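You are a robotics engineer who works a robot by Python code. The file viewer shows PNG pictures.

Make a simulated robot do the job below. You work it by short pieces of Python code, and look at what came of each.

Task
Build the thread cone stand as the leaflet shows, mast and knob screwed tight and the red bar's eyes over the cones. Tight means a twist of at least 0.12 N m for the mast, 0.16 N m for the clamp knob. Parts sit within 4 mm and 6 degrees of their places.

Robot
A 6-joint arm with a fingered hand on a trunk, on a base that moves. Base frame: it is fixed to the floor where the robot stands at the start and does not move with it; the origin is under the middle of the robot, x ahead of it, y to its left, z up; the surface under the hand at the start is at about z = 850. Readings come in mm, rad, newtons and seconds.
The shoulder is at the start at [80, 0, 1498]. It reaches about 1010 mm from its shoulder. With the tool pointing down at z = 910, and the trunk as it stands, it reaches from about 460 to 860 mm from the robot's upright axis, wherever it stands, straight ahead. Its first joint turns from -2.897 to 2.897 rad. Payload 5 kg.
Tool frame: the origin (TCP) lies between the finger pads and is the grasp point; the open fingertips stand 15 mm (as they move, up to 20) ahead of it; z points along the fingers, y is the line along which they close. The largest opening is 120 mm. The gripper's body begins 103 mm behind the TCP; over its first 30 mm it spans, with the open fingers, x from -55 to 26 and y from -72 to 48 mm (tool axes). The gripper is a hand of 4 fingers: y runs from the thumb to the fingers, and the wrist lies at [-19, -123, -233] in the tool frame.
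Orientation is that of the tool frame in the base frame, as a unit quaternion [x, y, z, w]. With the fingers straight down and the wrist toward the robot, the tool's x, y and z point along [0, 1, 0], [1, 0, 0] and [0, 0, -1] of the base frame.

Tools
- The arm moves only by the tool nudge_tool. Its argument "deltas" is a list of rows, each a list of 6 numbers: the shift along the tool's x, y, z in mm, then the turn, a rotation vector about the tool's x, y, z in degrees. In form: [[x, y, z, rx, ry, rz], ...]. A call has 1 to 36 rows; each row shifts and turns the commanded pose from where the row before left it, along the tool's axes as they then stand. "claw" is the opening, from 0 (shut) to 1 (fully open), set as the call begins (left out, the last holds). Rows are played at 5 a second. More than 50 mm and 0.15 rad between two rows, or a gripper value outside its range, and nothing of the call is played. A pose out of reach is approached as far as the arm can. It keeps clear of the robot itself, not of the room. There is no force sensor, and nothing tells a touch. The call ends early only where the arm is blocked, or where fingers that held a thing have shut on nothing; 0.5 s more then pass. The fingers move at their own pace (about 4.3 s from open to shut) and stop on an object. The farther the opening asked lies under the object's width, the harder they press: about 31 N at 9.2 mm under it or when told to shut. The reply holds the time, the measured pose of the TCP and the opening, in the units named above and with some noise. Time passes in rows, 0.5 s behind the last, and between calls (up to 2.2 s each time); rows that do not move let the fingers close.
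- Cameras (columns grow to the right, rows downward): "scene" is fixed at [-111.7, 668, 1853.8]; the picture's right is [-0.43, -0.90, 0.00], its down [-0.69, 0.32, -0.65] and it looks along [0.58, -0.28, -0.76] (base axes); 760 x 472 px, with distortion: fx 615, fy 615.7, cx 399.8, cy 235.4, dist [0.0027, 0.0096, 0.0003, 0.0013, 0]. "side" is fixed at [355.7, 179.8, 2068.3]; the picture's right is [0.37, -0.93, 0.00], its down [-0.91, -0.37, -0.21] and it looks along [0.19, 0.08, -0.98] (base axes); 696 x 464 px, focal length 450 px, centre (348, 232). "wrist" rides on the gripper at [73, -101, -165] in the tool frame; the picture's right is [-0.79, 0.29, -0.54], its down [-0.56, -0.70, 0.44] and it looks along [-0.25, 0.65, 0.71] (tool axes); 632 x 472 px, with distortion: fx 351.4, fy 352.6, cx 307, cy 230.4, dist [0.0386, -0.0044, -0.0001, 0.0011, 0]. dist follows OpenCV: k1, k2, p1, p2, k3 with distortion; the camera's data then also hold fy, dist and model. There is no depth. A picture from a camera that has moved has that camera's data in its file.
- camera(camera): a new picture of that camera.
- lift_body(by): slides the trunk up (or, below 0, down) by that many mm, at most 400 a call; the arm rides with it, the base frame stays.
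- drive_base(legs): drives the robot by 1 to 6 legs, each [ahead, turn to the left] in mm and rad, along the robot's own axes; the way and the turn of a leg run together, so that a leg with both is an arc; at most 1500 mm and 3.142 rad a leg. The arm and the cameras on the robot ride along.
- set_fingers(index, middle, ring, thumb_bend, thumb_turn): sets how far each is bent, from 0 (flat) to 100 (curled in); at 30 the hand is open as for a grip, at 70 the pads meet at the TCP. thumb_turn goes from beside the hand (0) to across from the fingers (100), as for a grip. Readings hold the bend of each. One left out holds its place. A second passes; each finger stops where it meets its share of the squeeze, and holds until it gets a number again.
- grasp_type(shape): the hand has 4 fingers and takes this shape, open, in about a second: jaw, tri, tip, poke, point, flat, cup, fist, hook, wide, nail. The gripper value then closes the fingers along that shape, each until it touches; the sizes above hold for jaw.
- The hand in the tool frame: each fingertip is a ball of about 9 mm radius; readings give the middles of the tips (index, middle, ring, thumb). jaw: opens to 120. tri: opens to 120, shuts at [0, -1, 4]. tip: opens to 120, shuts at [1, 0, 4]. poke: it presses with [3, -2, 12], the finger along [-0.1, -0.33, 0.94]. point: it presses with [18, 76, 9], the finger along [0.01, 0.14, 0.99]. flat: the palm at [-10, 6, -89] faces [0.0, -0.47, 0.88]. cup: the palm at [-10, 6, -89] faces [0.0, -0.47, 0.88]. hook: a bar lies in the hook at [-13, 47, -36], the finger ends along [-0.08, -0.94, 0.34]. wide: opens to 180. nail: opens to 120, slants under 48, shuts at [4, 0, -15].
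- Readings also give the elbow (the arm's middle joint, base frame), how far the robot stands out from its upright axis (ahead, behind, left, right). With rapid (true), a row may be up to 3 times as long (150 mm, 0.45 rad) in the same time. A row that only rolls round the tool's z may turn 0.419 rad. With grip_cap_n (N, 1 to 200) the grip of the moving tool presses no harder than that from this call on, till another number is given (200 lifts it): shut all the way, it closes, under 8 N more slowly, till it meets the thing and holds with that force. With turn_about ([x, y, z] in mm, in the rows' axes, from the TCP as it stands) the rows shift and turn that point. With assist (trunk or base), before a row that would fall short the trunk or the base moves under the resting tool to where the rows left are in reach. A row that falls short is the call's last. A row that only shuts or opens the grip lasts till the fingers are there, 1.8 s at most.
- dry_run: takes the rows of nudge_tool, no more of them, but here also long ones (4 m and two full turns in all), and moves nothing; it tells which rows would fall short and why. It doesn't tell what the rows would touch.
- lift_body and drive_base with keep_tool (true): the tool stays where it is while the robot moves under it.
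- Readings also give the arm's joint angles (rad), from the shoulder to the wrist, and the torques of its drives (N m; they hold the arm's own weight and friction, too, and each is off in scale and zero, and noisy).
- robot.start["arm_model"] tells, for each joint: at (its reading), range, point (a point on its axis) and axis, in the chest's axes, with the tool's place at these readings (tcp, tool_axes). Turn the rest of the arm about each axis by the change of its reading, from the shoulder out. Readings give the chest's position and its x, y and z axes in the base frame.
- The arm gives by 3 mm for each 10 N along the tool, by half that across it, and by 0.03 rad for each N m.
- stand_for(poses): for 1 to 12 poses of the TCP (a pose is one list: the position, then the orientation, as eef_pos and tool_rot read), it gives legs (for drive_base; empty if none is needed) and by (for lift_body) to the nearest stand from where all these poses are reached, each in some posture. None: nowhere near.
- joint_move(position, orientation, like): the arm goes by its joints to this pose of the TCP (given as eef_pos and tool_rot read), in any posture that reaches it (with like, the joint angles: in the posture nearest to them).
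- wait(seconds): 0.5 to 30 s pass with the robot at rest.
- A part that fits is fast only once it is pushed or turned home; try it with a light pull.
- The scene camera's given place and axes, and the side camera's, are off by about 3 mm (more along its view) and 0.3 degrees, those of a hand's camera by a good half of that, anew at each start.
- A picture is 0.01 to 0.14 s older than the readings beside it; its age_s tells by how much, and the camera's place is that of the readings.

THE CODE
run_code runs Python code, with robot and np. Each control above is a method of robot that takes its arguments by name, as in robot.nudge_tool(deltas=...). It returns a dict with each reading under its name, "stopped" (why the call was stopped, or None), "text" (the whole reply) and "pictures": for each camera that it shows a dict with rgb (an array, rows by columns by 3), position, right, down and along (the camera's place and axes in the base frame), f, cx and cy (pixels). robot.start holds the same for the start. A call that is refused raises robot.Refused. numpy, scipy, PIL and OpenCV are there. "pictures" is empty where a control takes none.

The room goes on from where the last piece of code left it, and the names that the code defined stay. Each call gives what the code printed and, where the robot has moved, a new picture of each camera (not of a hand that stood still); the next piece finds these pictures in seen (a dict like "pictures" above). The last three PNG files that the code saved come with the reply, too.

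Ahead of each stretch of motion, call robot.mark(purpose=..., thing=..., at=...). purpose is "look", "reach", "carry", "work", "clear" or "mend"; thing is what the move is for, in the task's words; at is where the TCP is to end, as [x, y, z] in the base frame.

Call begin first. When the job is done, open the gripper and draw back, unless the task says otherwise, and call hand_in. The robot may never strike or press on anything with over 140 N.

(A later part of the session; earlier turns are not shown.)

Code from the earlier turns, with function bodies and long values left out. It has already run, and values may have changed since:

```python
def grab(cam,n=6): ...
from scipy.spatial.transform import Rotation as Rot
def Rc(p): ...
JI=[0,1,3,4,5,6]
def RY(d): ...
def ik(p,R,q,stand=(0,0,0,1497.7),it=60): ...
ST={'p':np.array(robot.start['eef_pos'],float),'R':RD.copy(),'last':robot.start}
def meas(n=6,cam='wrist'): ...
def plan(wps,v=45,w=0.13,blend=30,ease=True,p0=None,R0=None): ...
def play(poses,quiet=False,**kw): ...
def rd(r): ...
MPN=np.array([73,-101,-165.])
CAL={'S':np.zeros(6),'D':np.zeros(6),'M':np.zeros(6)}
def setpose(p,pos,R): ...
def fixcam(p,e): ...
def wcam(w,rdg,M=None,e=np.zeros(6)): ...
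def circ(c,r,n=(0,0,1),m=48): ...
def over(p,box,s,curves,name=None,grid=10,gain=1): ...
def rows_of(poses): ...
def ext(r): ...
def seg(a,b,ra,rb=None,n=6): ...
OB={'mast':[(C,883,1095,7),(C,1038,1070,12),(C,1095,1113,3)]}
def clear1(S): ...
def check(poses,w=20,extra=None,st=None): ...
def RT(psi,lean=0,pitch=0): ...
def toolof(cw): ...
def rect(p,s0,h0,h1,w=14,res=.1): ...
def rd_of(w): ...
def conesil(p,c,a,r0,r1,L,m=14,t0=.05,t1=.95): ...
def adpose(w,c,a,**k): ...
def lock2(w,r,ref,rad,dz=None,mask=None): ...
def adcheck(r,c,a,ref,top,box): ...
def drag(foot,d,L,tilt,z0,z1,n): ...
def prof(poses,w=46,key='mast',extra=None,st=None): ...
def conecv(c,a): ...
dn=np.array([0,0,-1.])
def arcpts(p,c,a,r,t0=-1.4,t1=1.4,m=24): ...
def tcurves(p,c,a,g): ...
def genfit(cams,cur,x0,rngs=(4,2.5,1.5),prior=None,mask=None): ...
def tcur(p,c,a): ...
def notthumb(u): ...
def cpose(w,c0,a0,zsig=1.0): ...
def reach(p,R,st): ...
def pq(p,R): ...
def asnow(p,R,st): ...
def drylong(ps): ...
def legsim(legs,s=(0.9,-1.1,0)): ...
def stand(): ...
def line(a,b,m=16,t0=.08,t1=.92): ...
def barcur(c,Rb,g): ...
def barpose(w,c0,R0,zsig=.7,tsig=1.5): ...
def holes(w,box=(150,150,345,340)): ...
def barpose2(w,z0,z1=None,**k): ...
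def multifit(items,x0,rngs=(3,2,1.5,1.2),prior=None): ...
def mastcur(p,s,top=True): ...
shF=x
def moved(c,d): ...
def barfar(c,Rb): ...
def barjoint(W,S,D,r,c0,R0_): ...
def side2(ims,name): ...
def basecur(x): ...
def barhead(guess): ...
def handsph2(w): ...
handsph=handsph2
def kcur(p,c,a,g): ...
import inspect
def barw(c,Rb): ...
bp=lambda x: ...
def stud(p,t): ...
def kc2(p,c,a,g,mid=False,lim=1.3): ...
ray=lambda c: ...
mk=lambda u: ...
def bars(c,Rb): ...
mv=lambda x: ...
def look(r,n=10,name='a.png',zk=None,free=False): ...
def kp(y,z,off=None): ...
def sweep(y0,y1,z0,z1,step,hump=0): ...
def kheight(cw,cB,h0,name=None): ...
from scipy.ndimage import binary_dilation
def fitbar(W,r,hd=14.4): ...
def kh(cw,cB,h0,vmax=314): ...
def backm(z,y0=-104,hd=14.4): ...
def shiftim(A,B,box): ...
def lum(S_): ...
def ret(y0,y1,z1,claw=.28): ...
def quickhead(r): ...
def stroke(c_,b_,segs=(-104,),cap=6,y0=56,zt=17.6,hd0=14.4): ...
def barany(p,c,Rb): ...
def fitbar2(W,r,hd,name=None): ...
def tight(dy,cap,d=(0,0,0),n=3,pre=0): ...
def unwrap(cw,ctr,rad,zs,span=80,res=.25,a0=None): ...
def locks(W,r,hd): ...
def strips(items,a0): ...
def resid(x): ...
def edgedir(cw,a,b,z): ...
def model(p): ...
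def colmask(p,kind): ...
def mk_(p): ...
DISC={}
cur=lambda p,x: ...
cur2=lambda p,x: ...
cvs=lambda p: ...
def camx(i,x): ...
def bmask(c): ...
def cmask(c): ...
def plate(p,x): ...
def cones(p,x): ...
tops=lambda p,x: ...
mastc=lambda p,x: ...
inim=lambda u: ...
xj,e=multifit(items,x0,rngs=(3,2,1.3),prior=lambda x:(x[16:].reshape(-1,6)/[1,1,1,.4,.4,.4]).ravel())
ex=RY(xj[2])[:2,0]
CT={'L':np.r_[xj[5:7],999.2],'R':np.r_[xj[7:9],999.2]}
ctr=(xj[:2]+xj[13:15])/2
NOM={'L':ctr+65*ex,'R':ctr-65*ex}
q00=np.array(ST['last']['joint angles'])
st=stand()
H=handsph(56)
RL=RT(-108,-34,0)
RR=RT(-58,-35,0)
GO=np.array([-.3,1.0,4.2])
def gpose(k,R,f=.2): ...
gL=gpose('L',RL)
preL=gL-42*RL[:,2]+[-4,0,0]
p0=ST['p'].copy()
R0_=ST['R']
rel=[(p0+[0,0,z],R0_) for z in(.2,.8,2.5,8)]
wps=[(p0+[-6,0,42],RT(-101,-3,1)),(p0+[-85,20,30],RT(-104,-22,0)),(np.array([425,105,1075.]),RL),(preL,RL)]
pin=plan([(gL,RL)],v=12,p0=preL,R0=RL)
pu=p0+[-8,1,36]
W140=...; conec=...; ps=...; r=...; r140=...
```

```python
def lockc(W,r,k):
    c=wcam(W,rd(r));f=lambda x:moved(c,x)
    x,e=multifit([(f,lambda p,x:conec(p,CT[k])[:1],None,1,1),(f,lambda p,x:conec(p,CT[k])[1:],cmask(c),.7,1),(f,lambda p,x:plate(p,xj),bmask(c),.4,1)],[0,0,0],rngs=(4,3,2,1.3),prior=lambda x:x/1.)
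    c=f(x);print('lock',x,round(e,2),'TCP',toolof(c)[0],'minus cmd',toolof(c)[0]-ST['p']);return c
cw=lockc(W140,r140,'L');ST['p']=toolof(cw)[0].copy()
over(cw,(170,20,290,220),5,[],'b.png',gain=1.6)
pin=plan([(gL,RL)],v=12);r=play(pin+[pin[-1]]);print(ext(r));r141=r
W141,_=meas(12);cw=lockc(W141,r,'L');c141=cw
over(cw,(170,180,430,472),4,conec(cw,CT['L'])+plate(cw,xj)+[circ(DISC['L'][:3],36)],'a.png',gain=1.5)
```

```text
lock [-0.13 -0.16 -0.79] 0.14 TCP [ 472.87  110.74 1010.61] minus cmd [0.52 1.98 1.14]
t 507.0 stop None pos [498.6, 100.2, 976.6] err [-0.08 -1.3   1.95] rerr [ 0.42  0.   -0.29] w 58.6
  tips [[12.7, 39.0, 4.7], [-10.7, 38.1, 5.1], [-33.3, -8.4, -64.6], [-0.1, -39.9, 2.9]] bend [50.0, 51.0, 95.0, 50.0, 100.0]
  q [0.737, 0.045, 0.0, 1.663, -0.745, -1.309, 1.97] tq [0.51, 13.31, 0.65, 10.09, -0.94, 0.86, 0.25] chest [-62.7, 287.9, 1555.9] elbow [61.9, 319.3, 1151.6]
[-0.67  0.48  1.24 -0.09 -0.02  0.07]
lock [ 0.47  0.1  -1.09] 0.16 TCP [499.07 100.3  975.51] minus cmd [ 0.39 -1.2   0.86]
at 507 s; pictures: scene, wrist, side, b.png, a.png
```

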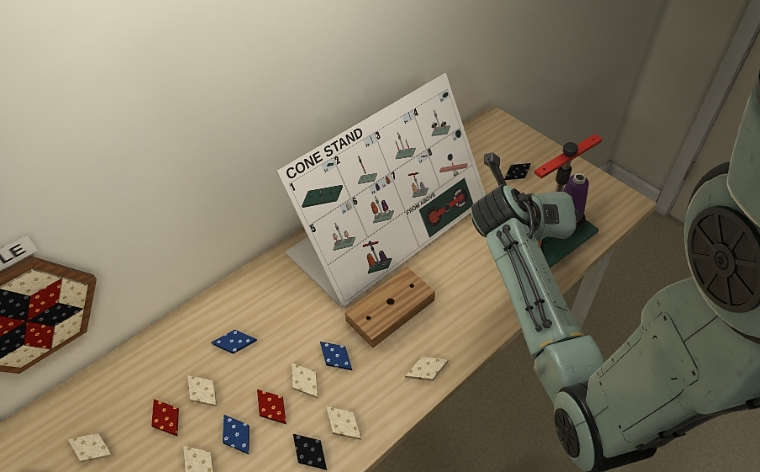

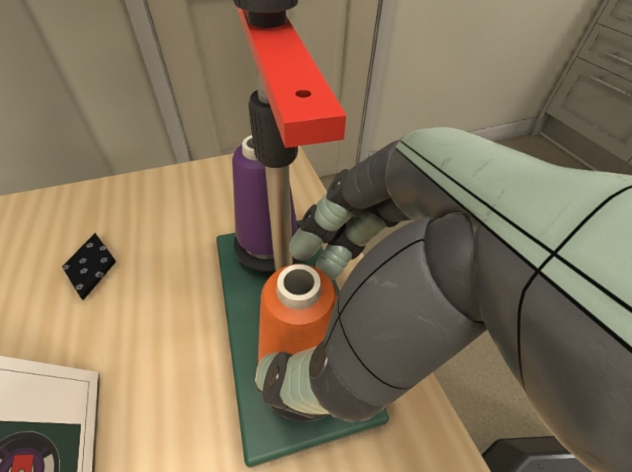

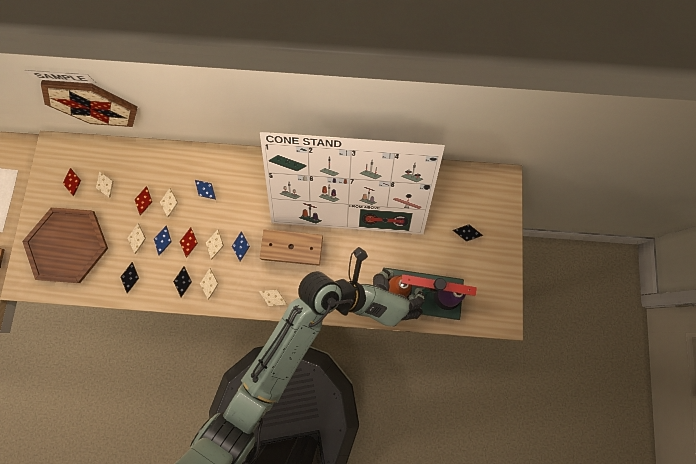

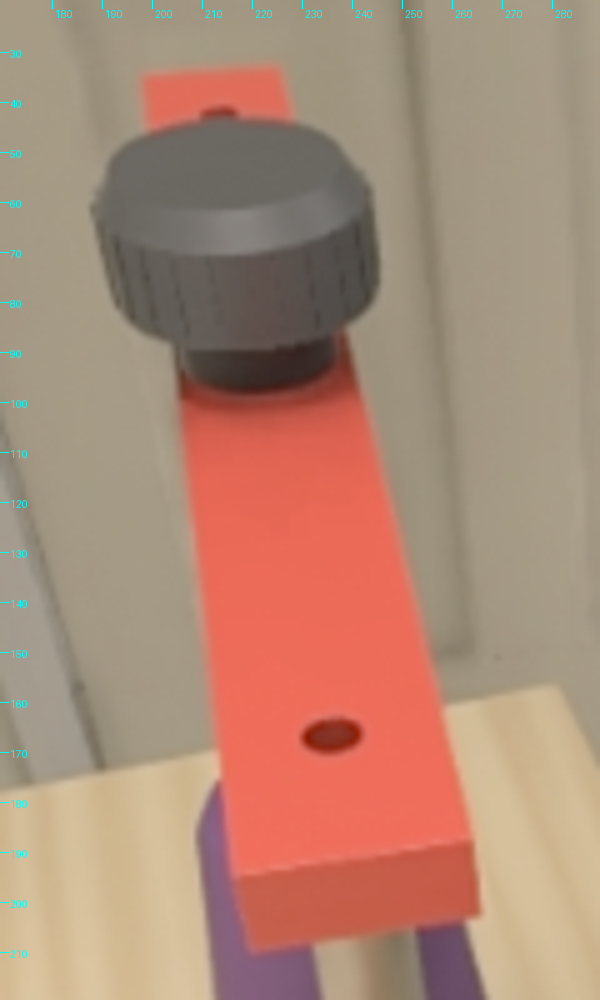

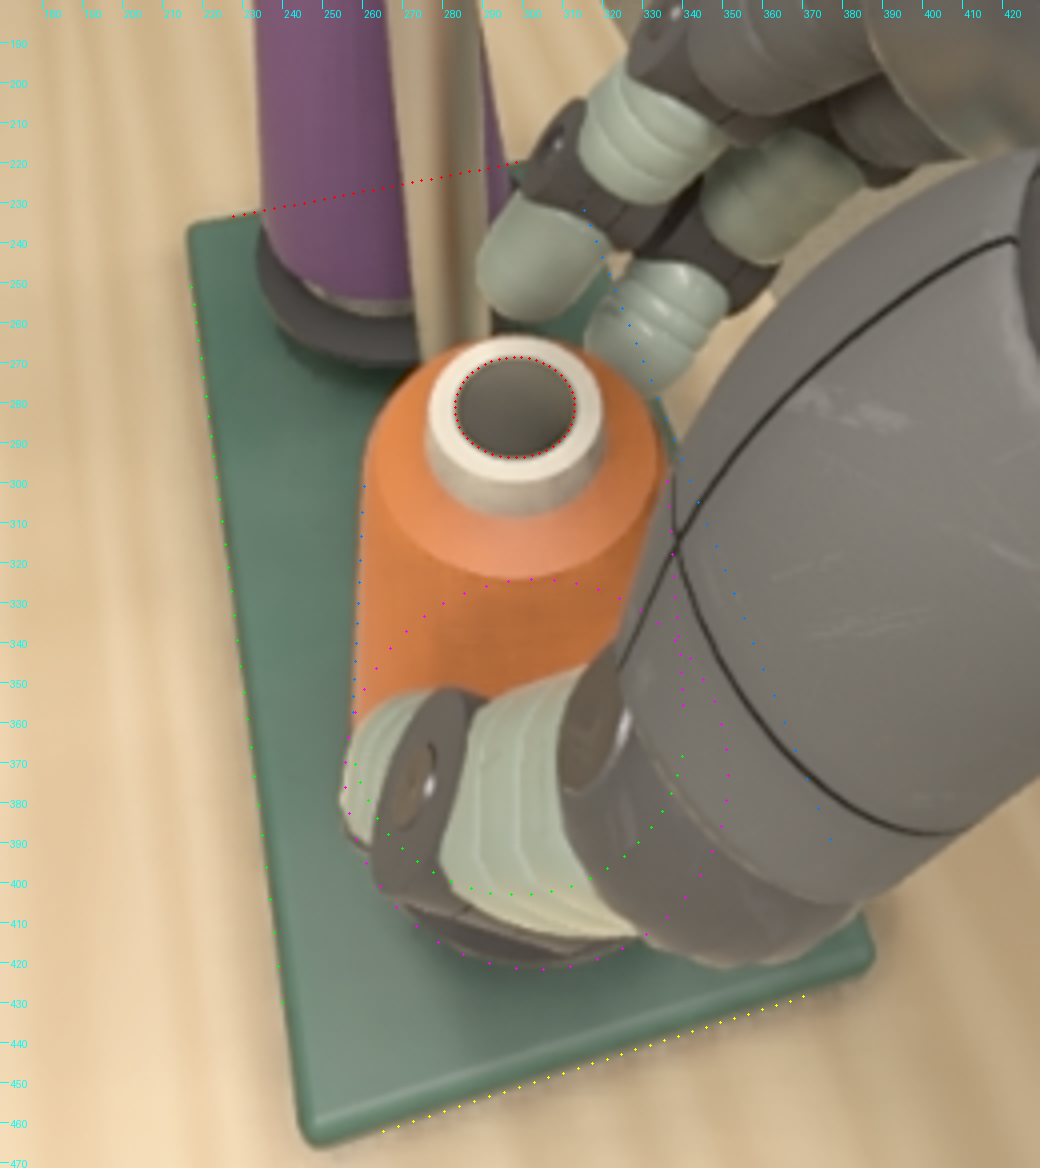

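```python
ST['p']=toolof(cw)[0].copy()
r=play([(gL,RL)]*4,claw=0,grip_cap_n=10);print(ext(r));r142=r
def conestate(r,k,x0=None,name='a.png',box=(170,150,430,472)):
    W,_=meas(12);c=wcam(W,rd(r));o='R' if k=='L' else 'L'
    f=lambda x:setpose(c,c['position']+x[:3],Rot.from_rotvec(np.radians(x[3:6])).as_matrix()@Rc(c))
    I=np.asarray(c['f32']);org=binary_dilation((I[...,0]>1.7*I[...,2])&(I[...,0]>1.4*I[...,1])&(I[...,1]>1.25*I[...,2]),iterations=2);pur=binary_dilation((I[...,2]>1.15*I[...,1])&(I[...,0]>1.2*I[...,1]),iterations=2)
    red=binary_dilation((I[...,0]>1.6*I[...,1])&(I[...,1]<1.5*I[...,2])&(I[...,0]>1.6*I[...,2]),iterations=2)
    mm=lambda m:(lambda u:m[np.clip(np.round(u[:,1]).astype(int),0,471),np.clip(np.round(u[:,0]).astype(int),0,631)]&(u[:,1]<468)&(u[:,1]>3))
    M_={'L':mm(org),'R':mm(pur)}
    def cc(p,x):
        t=np.r_[NOM[k]+x[6:8],999.2+x[10]];b=np.r_[NOM[k]+x[8:10],901.4+x[10]];a=(b-t)/np.linalg.norm(b-t)
        return [circ(t,7.8,a),arcpts(p,t+14.2*a,a,20.75,-1.4,1.4),arcpts(p,b,a,30,-1.5,1.5)]+list(conesil(p,t+14.2*a,a,20.75,30,83.6,16))
    d=CT[k][:2]-NOM[k];x0=np.r_[np.zeros(6),d,d,0] if x0 is None else np.r_[np.zeros(6),x0]
    bb=lambda p,x:barany(p,shF+[0,0,7.9],RY(12.3))
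    it=[(f,lambda p,x:plate(p,xj),bmask(c),1,1),(f,lambda p,x:conec(p,CT[o])[1:],M_[o],.7,1),(f,lambda p,x:cc(p,x)[:1],None,1,1.3),(f,lambda p,x:cc(p,x)[1:],M_[k],1,1),(f,bb,mm(red),.3,1)]
    x,e=multifit(it,x0,rngs=(4,3,2,1.3),prior=lambda x:np.r_[x[:3]/1.,x[3:6]/.3,(x[6:8]-x[8:10])/4,x[10]/1.])
    print('cam',x[:6],'top',x[6:8],'bottom',x[8:10],'dz',round(x[10],2),round(e,2),'TCP-cmd',toolof(f(x))[0]-ST['p']);c2=f(x)
    over(c2,box,4,cc(c2,x)+plate(c2,xj)+conec(c2,CT[o]),name,gain=1.5);return x,c2
x,cw=conestate(r,'L')
```

```text
t 509.0 stop None pos [497.2, 100.6, 972.7] err [-1.48 -0.9  -1.95] rerr [ 0.42  0.   -0.29] w 35.6
  tips [[11.7, 26.8, 5.0], [-11.2, 26.8, 4.4], [-32.8, -7.9, -73.1], [0.9, -28.9, 3.6]] bend [59.0, 58.0, 99.0, 58.0, 100.0]
  q [0.735, 0.044, 0.0, 1.658, -0.747, -1.306, 1.979] tq [0.2, 11.54, 0.56, 9.62, -0.61, 0.5, 0.09] chest [-63.1, 288.1, 1555.9] elbow [61.9, 319.3, 1151.6]
[ 1.56 -1.13  1.61 -0.13  0.05 -0.11]
cam [ 0.6   0.33  0.8   0.13 -0.13  0.04] top [4.78 1.9 ] bottom [3.66 0.3 ] dz 1.85 0.11 TCP-cmd [-0.42 -0.15 -1.4 ]
at 509 s; pictures: scene, wrist, side, a.png
```

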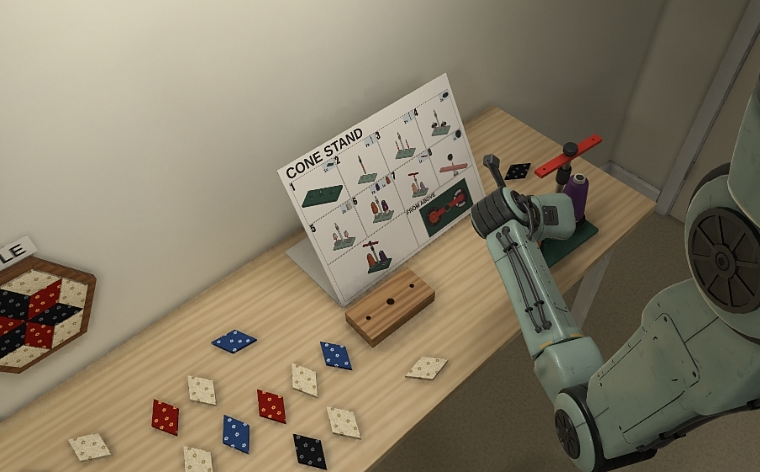

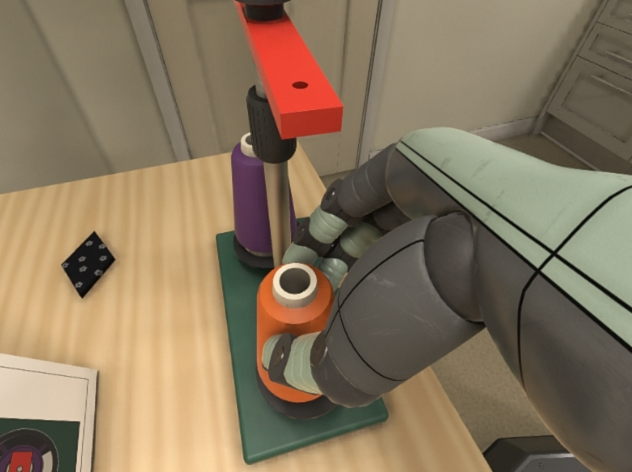

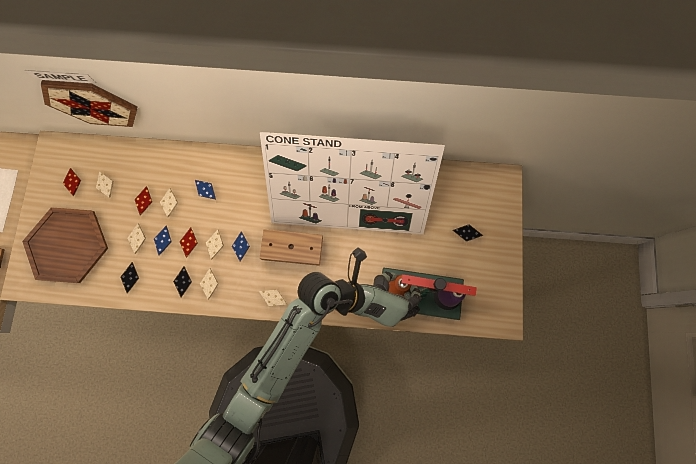

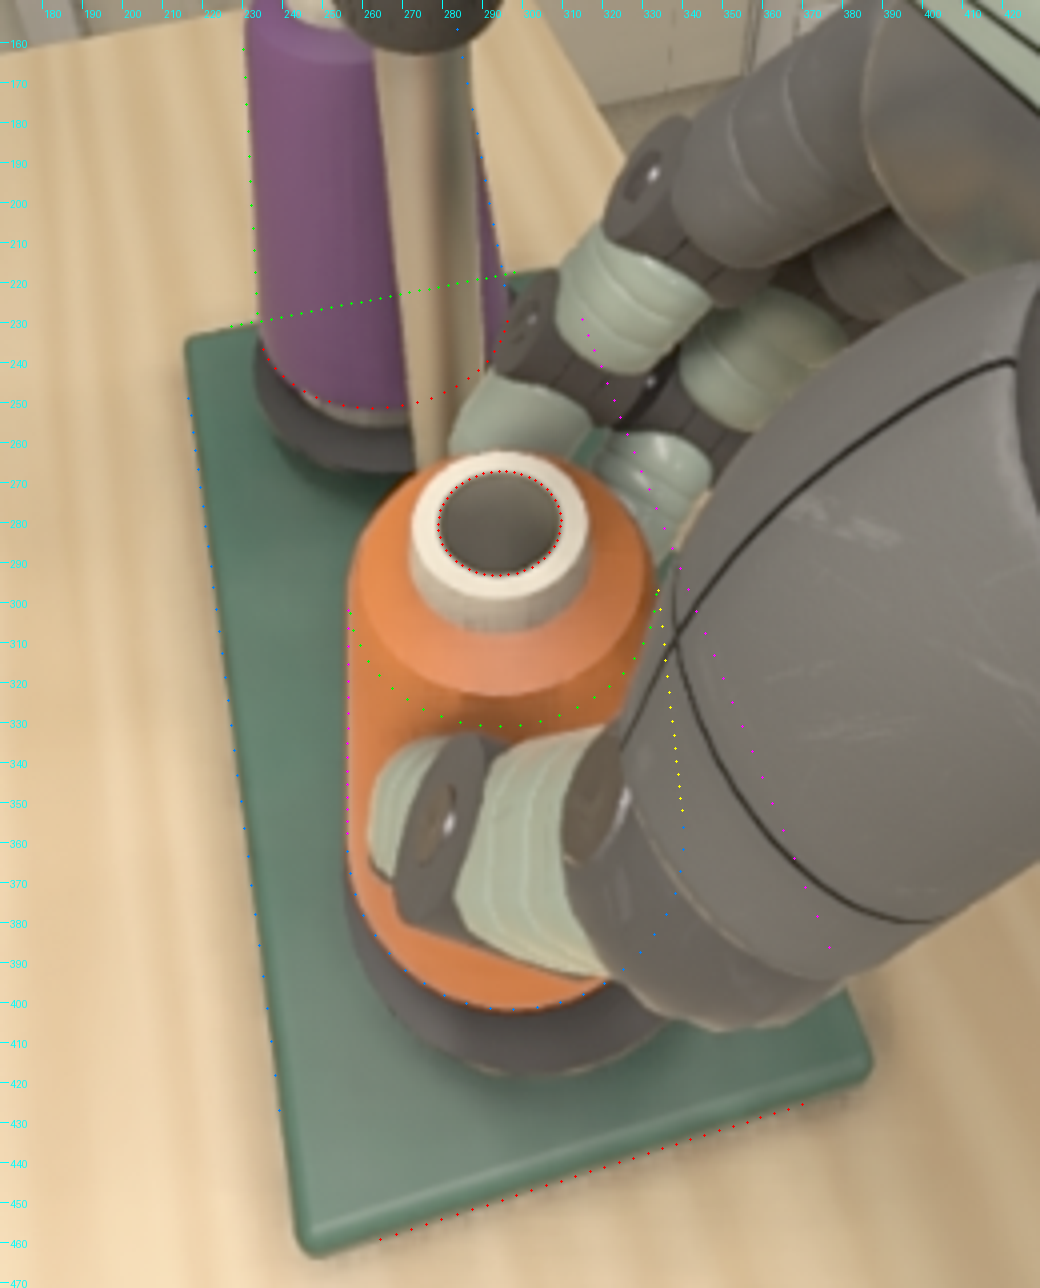

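```python
src=inspect.getsource(conestate).replace("x[10]/1.]","(x[10]-.2)/.03]").replace("arcpts(p,t+14.2*a,a,20.75,-1.4,1.4),","");exec(src)
x,cw=conestate(r142,'L');xL0=x.copy()
g=ST['p'].copy()
r=play([(g+d,RL) for d in([-.8,.1,1.],[-1.8,.4,2.],[-3.,.7,2.4],[-4.,.9,2.4],[-4.1,.9,1.8],[-4.1,.9,.8],[-4.1,.9,.5])]);print(ext(r));r143=r
x,cw=conestate(r,'L',x0=np.r_[xL0[6:8]+[-4,.9],xL0[8:10]+[-3,.7],.2])
```

```text
cam [ 0.56  0.14  0.71  0.17 -0.14  0.04] top [4.82 0.78] bottom [ 3.86 -0.17] dz 0.2 0.11 TCP-cmd [-0.42 -0.25 -1.54]
t 510.6 stop None pos [494.4, 102.3, 973.8] err [-0.18 -0.1  -1.35] rerr [ 0.42  0.   -0.29] w 36.7
  tips [[11.7, 26.8, 5.0], [-11.4, 26.1, 4.9], [-34.2, -5.4, -78.2], [0.4, -28.6, 3.6]] bend [59.0, 58.0, 100.0, 56.0, 100.0]
  q [0.733, 0.035, 0.0, 1.669, -0.749, -1.307, 1.979] tq [0.04, 11.74, 0.74, 9.44, -0.8, 0.72, 0.2] chest [-62.9, 288.1, 1555.9] elbow [58.3, 319.9, 1150.9]
[ 0.08 -0.23  2.45  0.03  0.08  0.03]
cam [-0.11  0.04 -0.13  0.08 -0.06  0.07] top [0.83 2.26] bottom [-0.49  2.04] dz 0.2 0.11 TCP-cmd [ 0.03  0.18 -1.62]
at 511 s; pictures: scene, wrist, side, a.png
```

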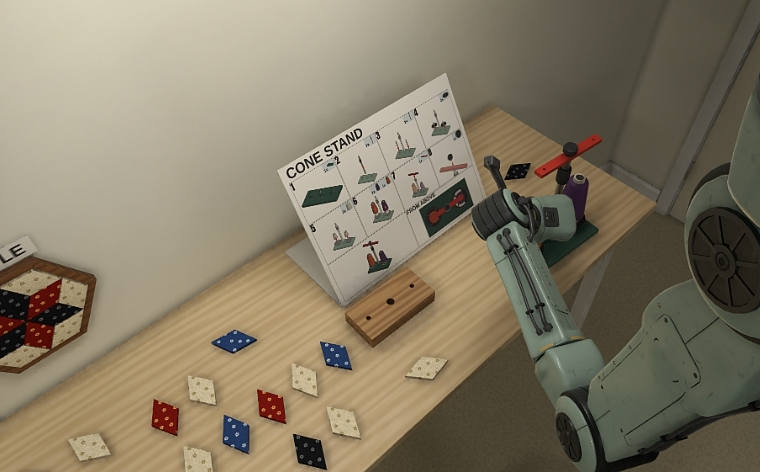

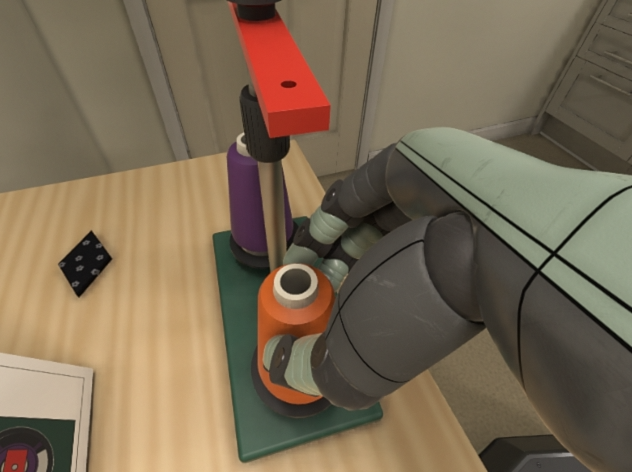

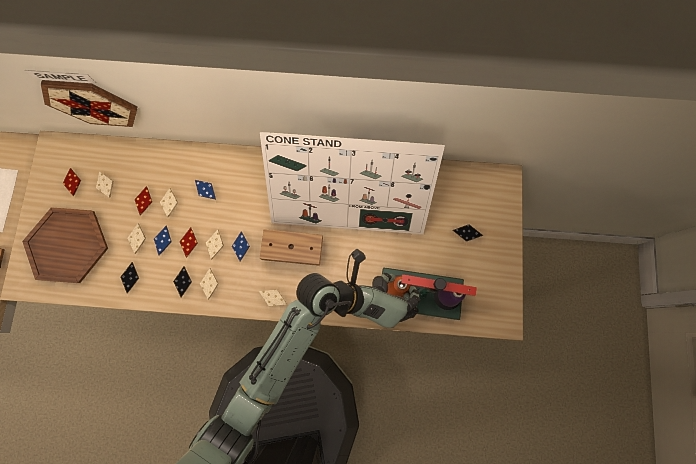

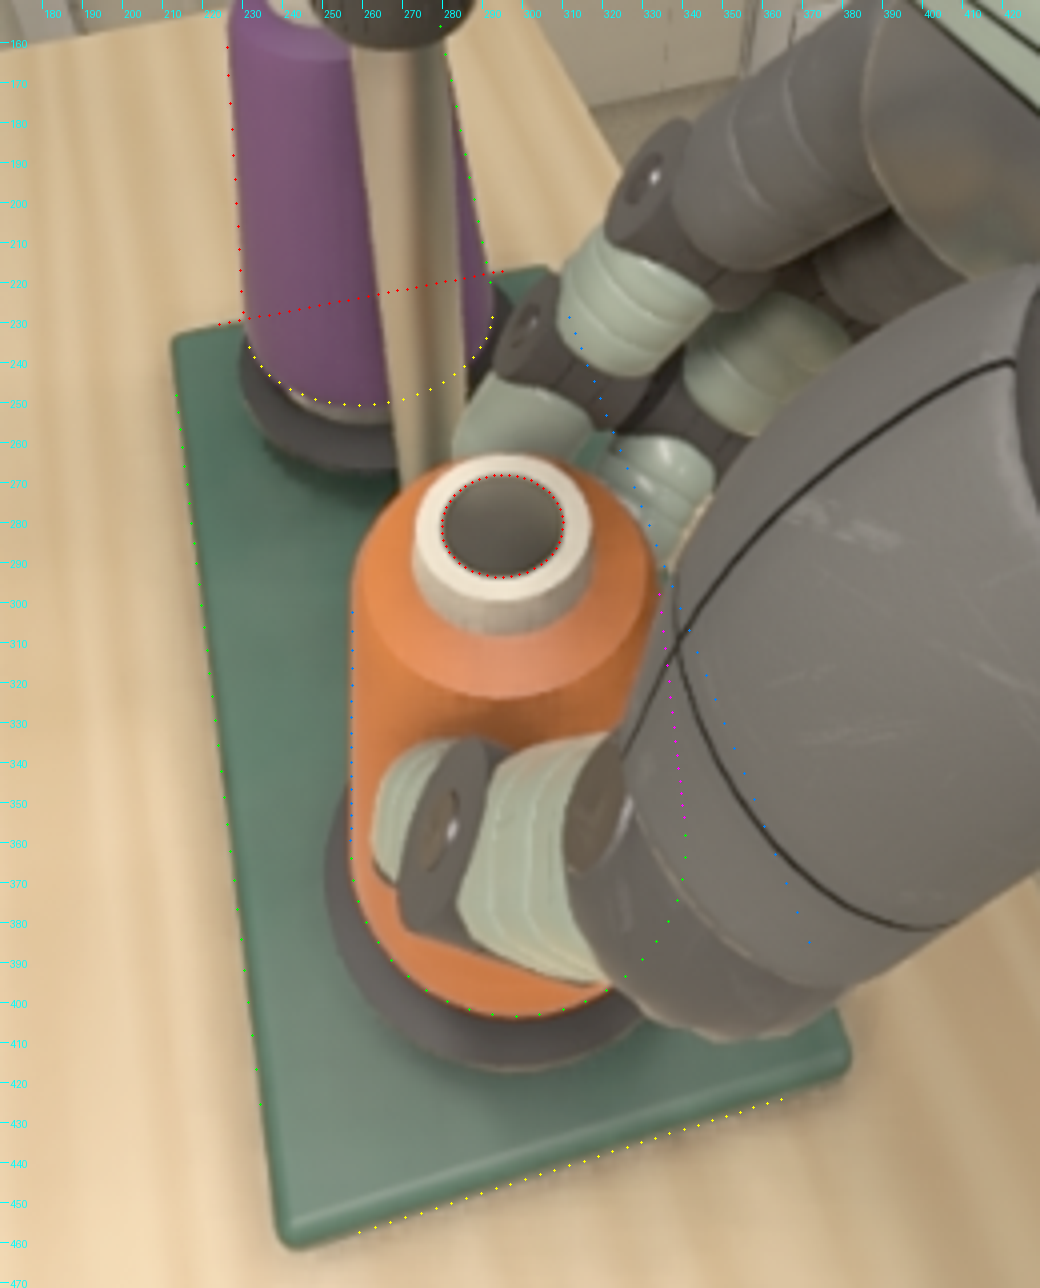

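```python
CT['L']=np.r_[NOM['L']+[-.5,1.5],999.2]
for k in 'LR':OB['cone'+k]=[(CT[k],z,z+7,30-(z-901)*.11) for z in np.arange(901,990,7)]+[(CT[k],985,1000,12)]
GO=np.array([.3,-.3,4.2])
gR=gpose('R',RR);preR=gR-42*RR[:,2]+[-4,0,0];g=ST['p'].copy()
rel=[(g,RL),(g-.3*RL[:,2],RL)]
wps=[(g-30*RL[:,2]+[-10,3,0],RL),(np.array([440,85,1015.]),RT(-98,-34,0)),(np.array([455,-30,1015.]),RT(-66,-35,0)),(preR,RR)]
ps=rel+plan(wps,v=30,w=.12,blend=25,p0=rel[-1][0],R0=RL)
check(ps,59);[prof(ps,59,k) for k in('bar','mast','coneL','coneR')];print(robot.dry_run(deltas=rows_of(ps+[(gR,RR)]))['text'][:300])
pin=plan([(gR,RR)],v=12,p0=preR,R0=RR);prof(pin,59,'coneR');prof(pin,59,'mast');print(gR,preR)
```

```text
n 13 ik 0.0 [ 1.41  0.21  0.    1.54  0.43 -1.    0.29] {'mast': (14.5, 0), 'coneL': (4.9, 0), 'coneR': (18.5, 12), 'bar': (29.9, 0), 'leaflet': (167.3, 0), 'wall': (321.7, 0)}
bar [(29, 135), (29, 135), (35, 144), (50, 160), (60, 172), (62, 176), (63, 172), (62, 174), (58, 183), (57, 192), (49, 184), (41, 169), (39, 163)]
mast [(14, 196), (14, 196), (22, 204), (35, 217), (43, 221), (43, 216), (42, 203), (49, 194), (52, 190), (54, 189), (47, 176), (37, 161), (35, 155)]
coneL [(4, 188), (4, 188), (6, 199), (12, 217), (20, 230), (26, 234), (28, 231), (39, 231), (56, 237), (74, 244), (79, 240), (79, 232), (80, 229)]
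coneR [(64, 294), (64, 294), (71, 303), (82, 318), (83, 323), (74, 317), (57, 301), (44, 288), (36, 277), (33, 268), (24, 252), (18, 236), (18, 229)]
every row is in reach
fingertips at the last pose, as now bent (base frame): [[552.0, -44.0, 974.0], [536.0, -54.0, 961.0], [464.0, -63.0, 1016.0], [514.0, -3.0, 970.0]]
coneR [(14, 224), (8, 213), (7, 203), (6, 192), (5, 188)]
mast [(32, 151), (26, 141), (21, 132), (16, 124), (15, 120)]
[528.77 -28.09 974.27] [ 504.34  -40.86 1008.67]
at 511 s; pictures: scene, wrist, side
```

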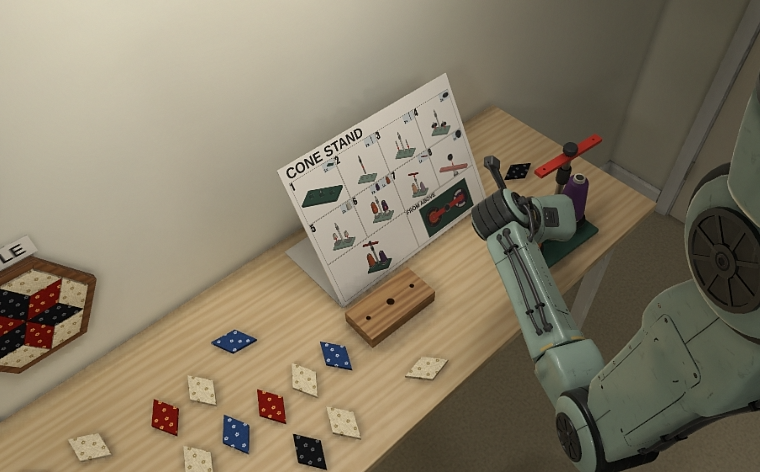

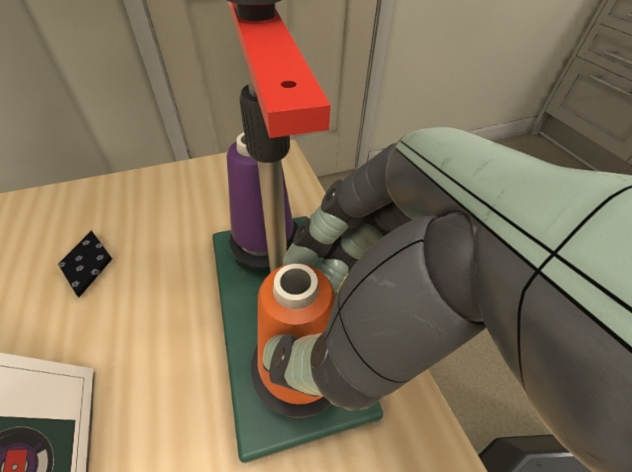

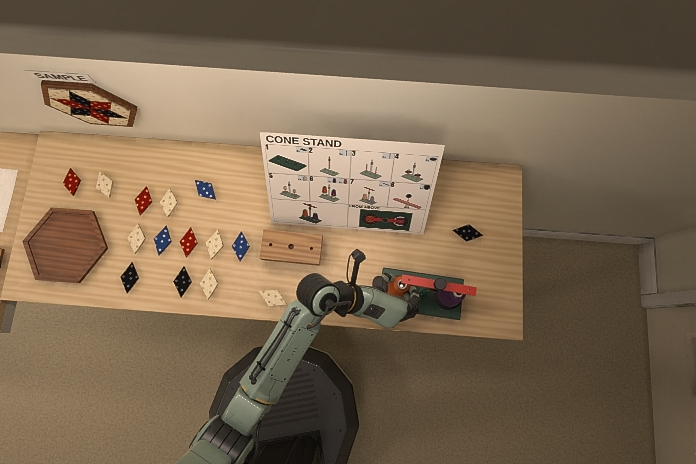

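```python
robot.mark(purpose='clear',thing='orange cone',at=wps[0][0].tolist())
r=play([(g,RL)]*3+[(g-4*RL[:,2]+[-1,.3,0],RL),(g-16*RL[:,2]+[-5,1.5,0],RL),wps[0]],claw=.49);r144=r
x,cw=conestate(r,'L',name='b.png',box=(130,150,390,472))
if np.linalg.norm(x[6:8])<2.6 and not r['stopped']:
    robot.mark(purpose='mend',thing='purple cone',at=gR.tolist())
    ps=plan(wps[1:],v=30,w=.12,blend=25);check(ps,59)
    r=play(ps+[ps[-1]]);print(ext(r));r145=r
    W145,_=meas(12);cw=lockc(W145,r,'R')
    over(cw,(60,150,400,472),4,conec(cw,CT['L'])+conec(cw,CT['R'])+plate(cw,xj),'a.png',gain=1.5)
```

```text
t 513.3 stop None pos [467.2, 108.8, 999.1] err [-1.43 -1.78 -0.92] rerr [ 0.56 -0.02 -0.37] w 58.4
  tips [[11.4, 38.5, 5.1], [-12.3, 38.4, 4.2], [-33.3, -8.2, -65.2], [0.4, -40.1, 3.6]] bend [51.0, 51.0, 95.0, 49.0, 100.0]
  q [0.726, -0.028, 0.0, 1.812, -0.737, -1.37, 1.929] tq [-0.29, 11.52, 0.62, 10.06, -1.07, 0.77, 0.26] chest [-63.3, 288.0, 1555.9] elbow [33.0, 325.6, 1147.8]
cam [ 1.39 -0.08 -1.94  0.13 -0.11  0.11] top [-0.64  2.08] bottom [-0.53  2.09] dz 0.2 0.11 TCP-cmd [ 0.5  -1.46 -3.11]
n 10 ik 0.0 [ 1.41  0.21  0.    1.54  0.43 -1.    0.29] {'mast': (35.2, 9), 'coneL': (16.1, 0), 'coneR': (18.5, 9), 'bar': (39.2, 9), 'leaflet': (210.1, 0), 'wall': (358.2, 0)}
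t 515.6 stop None pos [501.0, -42.5, 1006.7] err [-3.34 -1.64 -1.97] rerr [ 0.39  0.13 -0.1 ] w 58.4
  tips [[11.4, 38.5, 5.1], [-12.3, 38.4, 4.2], [-33.3, -8.2, -65.2], [0.4, -40.1, 3.6]] bend [51.0, 51.0, 95.0, 49.0, 100.0]
  q [1.412, 0.208, 0.0, 1.536, 0.438, -0.998, 0.284] tq [-0.24, 17.05, 0.69, 11.29, 1.04, 1.61, 0.25] chest [-62.7, 287.7, 1555.9] elbow [84.3, 240.5, 1166.8]
[ 0.22 -0.85  0.04  0.2  -0.01  0.29]
lock [ 2.21  2.3  -1.35] 0.1 TCP [ 503.21  -40.2  1005.35] minus cmd [-1.12  0.66 -3.32]
at 516 s; pictures: scene, wrist, side, b.png, a.png
```

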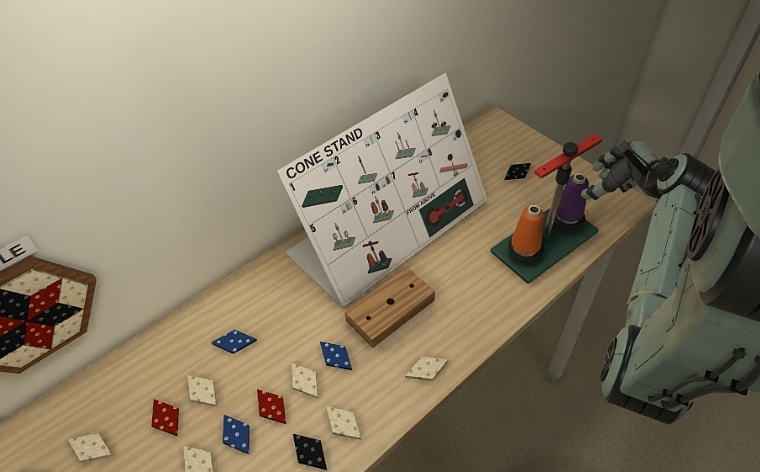

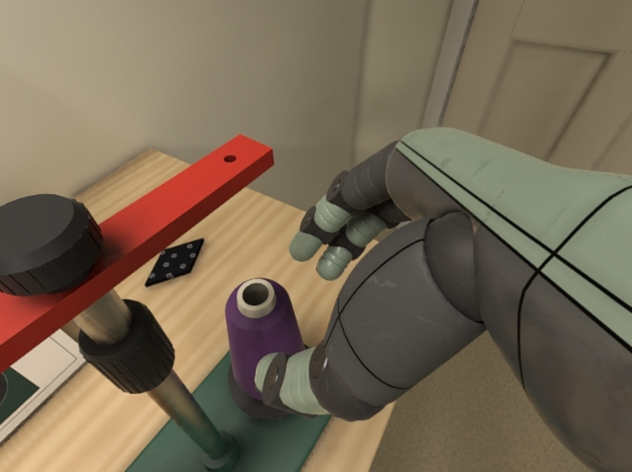

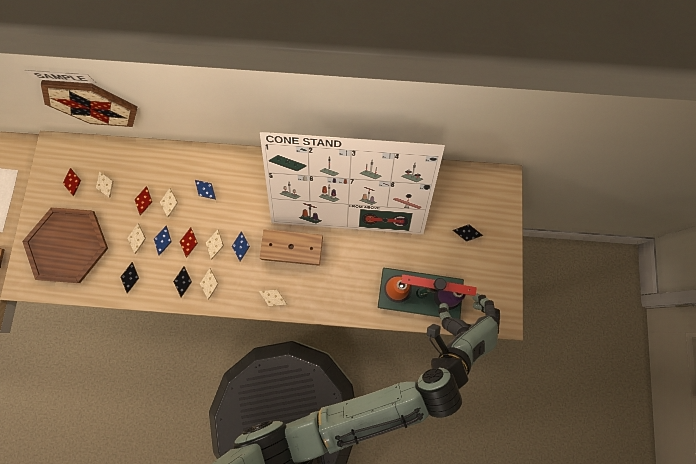

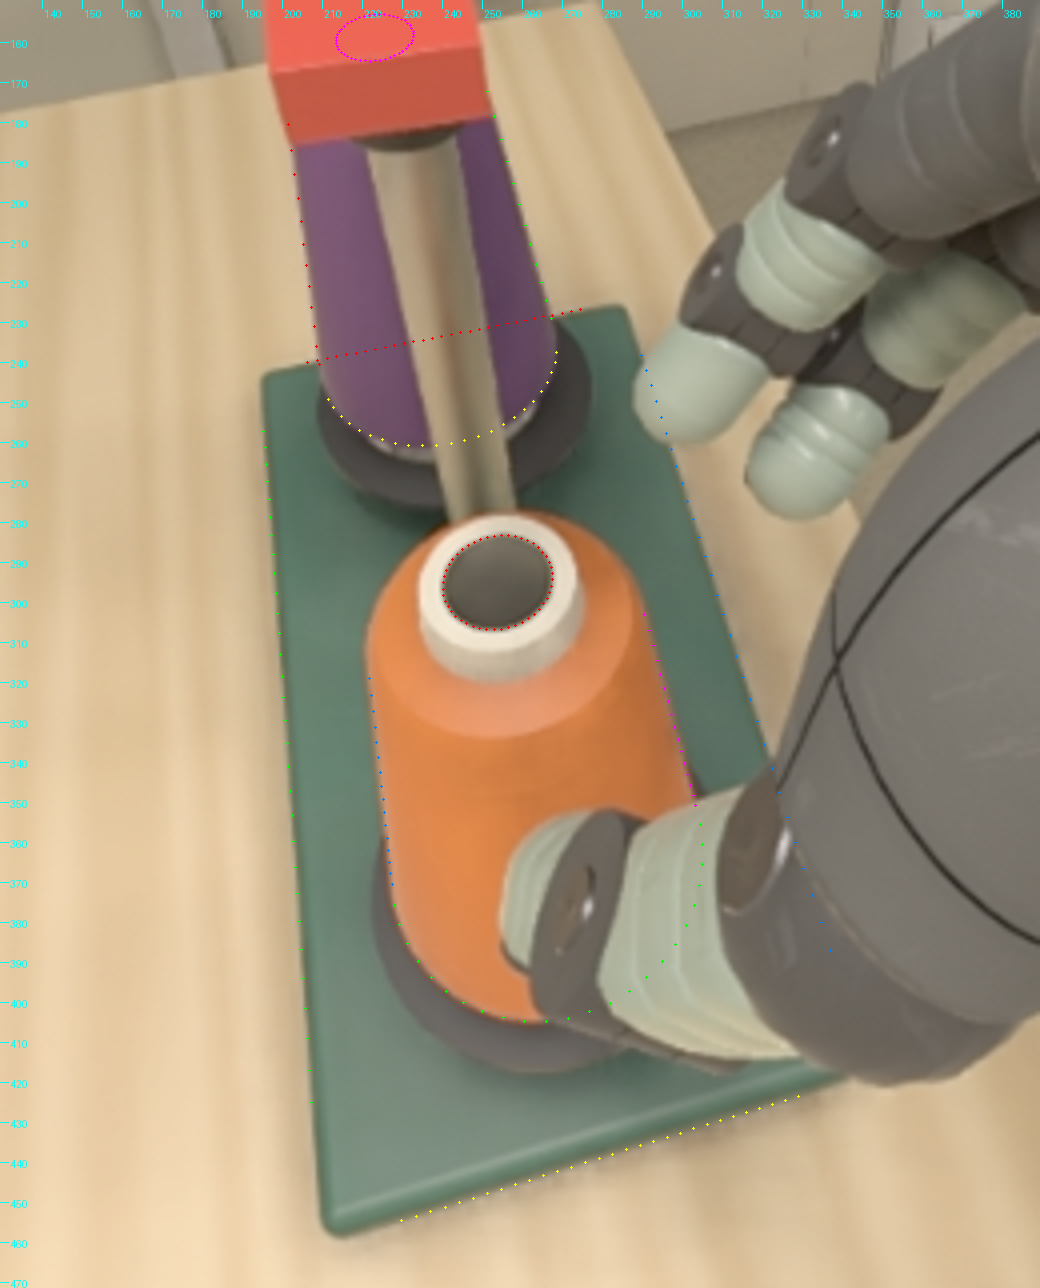

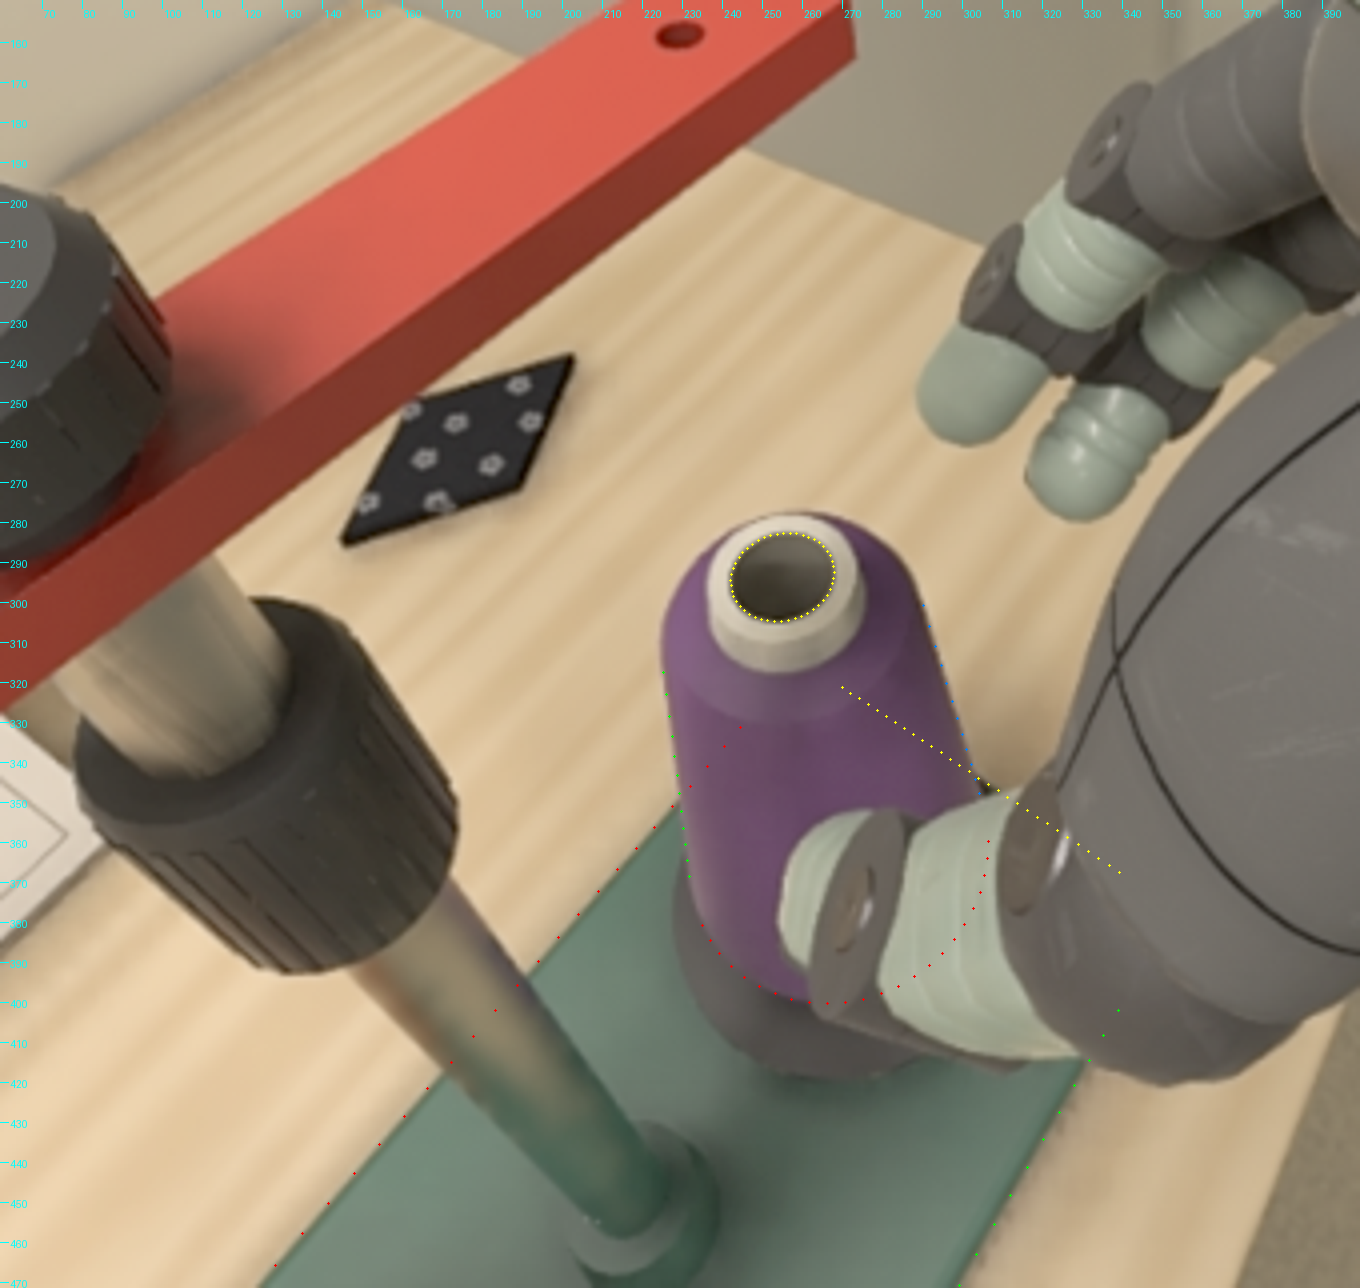

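```python
ST['p']=toolof(cw)[0].copy()
for R in (RR,RT(-56,-39,0)):
    g=gpose('R',R);cp=g+R@MPN;print(cp-(shF+[0,0,26]))
    S_=seg([78,-112,-178],[0,-100,-200],24,14);print({k:round(float(v)) for k,v in clear1(np.c_[S_[:,:3]@R.T+g,S_[:,3]]).items()})
    pin=plan([(g,R)],v=12);[prof(pin,59,k) for k in('mast','bar','coneR')]
side2([over(fixcam(grab('side',4),CAL['D']),(395,260,515,390),6,[],gain=1.5)],'a.png')
```

```text
[-66.85   2.1   32.37]
{'mast': 53, 'coneL': 155, 'coneR': 173, 'bar': 64, 'leaflet': 332, 'wall': 430}
mast [(32, 150), (26, 141), (21, 132), (16, 124), (15, 120)]
bar [(38, 158), (34, 148), (30, 139), (26, 130), (26, 126)]
coneR [(12, 222), (7, 212), (6, 202), (6, 192), (5, 188)]
[-79.43  -7.89  29.32]
{'mast': 63, 'coneL': 159, 'coneR': 173, 'bar': 73, 'leaflet': 344, 'wall': 447}
mast [(32, 152), (26, 146), (21, 140), (17, 134), (15, 132)]
bar [(39, 159), (37, 152), (34, 145), (33, 139), (33, 136)]
coneR [(12, 222), (7, 212), (6, 202), (6, 192), (5, 188)]
at 516 s; pictures: a.png
```

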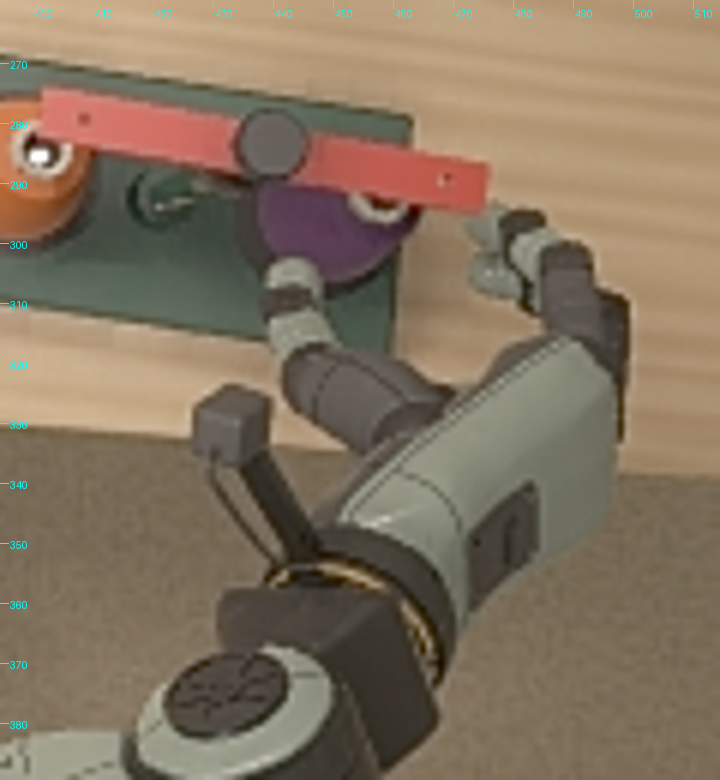

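```python
S145=grab('scene',24);D145=grab('side',24)
pin=plan([(gR,RR)],v=12);r=play(pin+[pin[-1]]);print(ext(r));r146=r
W146,_=meas(10);cw=lockc(W146,r,'R');dd=toolof(cw)[0]-gR
if np.linalg.norm(dd)<3.5 and np.linalg.norm(ext(r)[:3])<2.5:
    ST['p']=gR+.8*dd
    r=play([(gR,RR)]*4,claw=0,grip_cap_n=10);print(ext(r));r147=r
    x,cw=conestate(r,'R',box=(130,150,400,472));xR0=x.copy()
```

```text
t 516.9 stop None pos [527.8, -28.6, 975.1] err [-0.97 -0.51  0.83] rerr [ 0.42  0.13 -0.21] w 58.4
  tips [[11.4, 38.5, 5.1], [-12.3, 38.4, 4.2], [-33.3, -8.2, -65.2], [0.4, -40.1, 3.6]] bend [51.0, 51.0, 95.0, 49.0, 100.0]
  q [1.353, 0.225, 0.0, 1.421, 0.419, -0.883, 0.302] tq [0.0, 17.75, 0.67, 11.4, 0.98, 1.64, 0.25] chest [-62.6, 287.8, 1555.9] elbow [98.7, 239.1, 1169.3]
[ 0.58 -0.59 -0.45  0.16 -0.02  0.23]
lock [ 1.66  0.71 -1.88] 0.1 TCP [529.46 -27.89 973.22] minus cmd [ 0.69  0.21 -1.04]
t 518.2 stop None pos [527.5, -29.4, 976.5] err [-1.27 -1.31  2.23] rerr [ 0.34 -0.   -0.25] w 35.8
  tips [[12.1, 22.9, 5.3], [-12.1, 25.9, 3.7], [-33.3, -8.2, -65.2], [0.3, -32.3, 3.8]] bend [60.0, 59.0, 95.0, 56.0, 100.0]
  q [1.353, 0.223, 0.0, 1.428, 0.419, -0.885, 0.304] tq [-0.09, 17.29, 0.66, 11.03, 0.96, 1.29, 0.23] chest [-62.8, 287.9, 1555.9] elbow [93.9, 240.2, 1169.4]
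[ 1.33 -1.2  -0.37  0.08 -0.09  0.18]
cam [ 1.82 -0.51 -1.39  0.03 -0.01  0.03] top [2.98 0.33] bottom [ 3.94 -2.83] dz 0.2 0.12 TCP-cmd [ 0.61 -1.68  0.82]
at 518 s; pictures: scene, wrist, side, a.png
```

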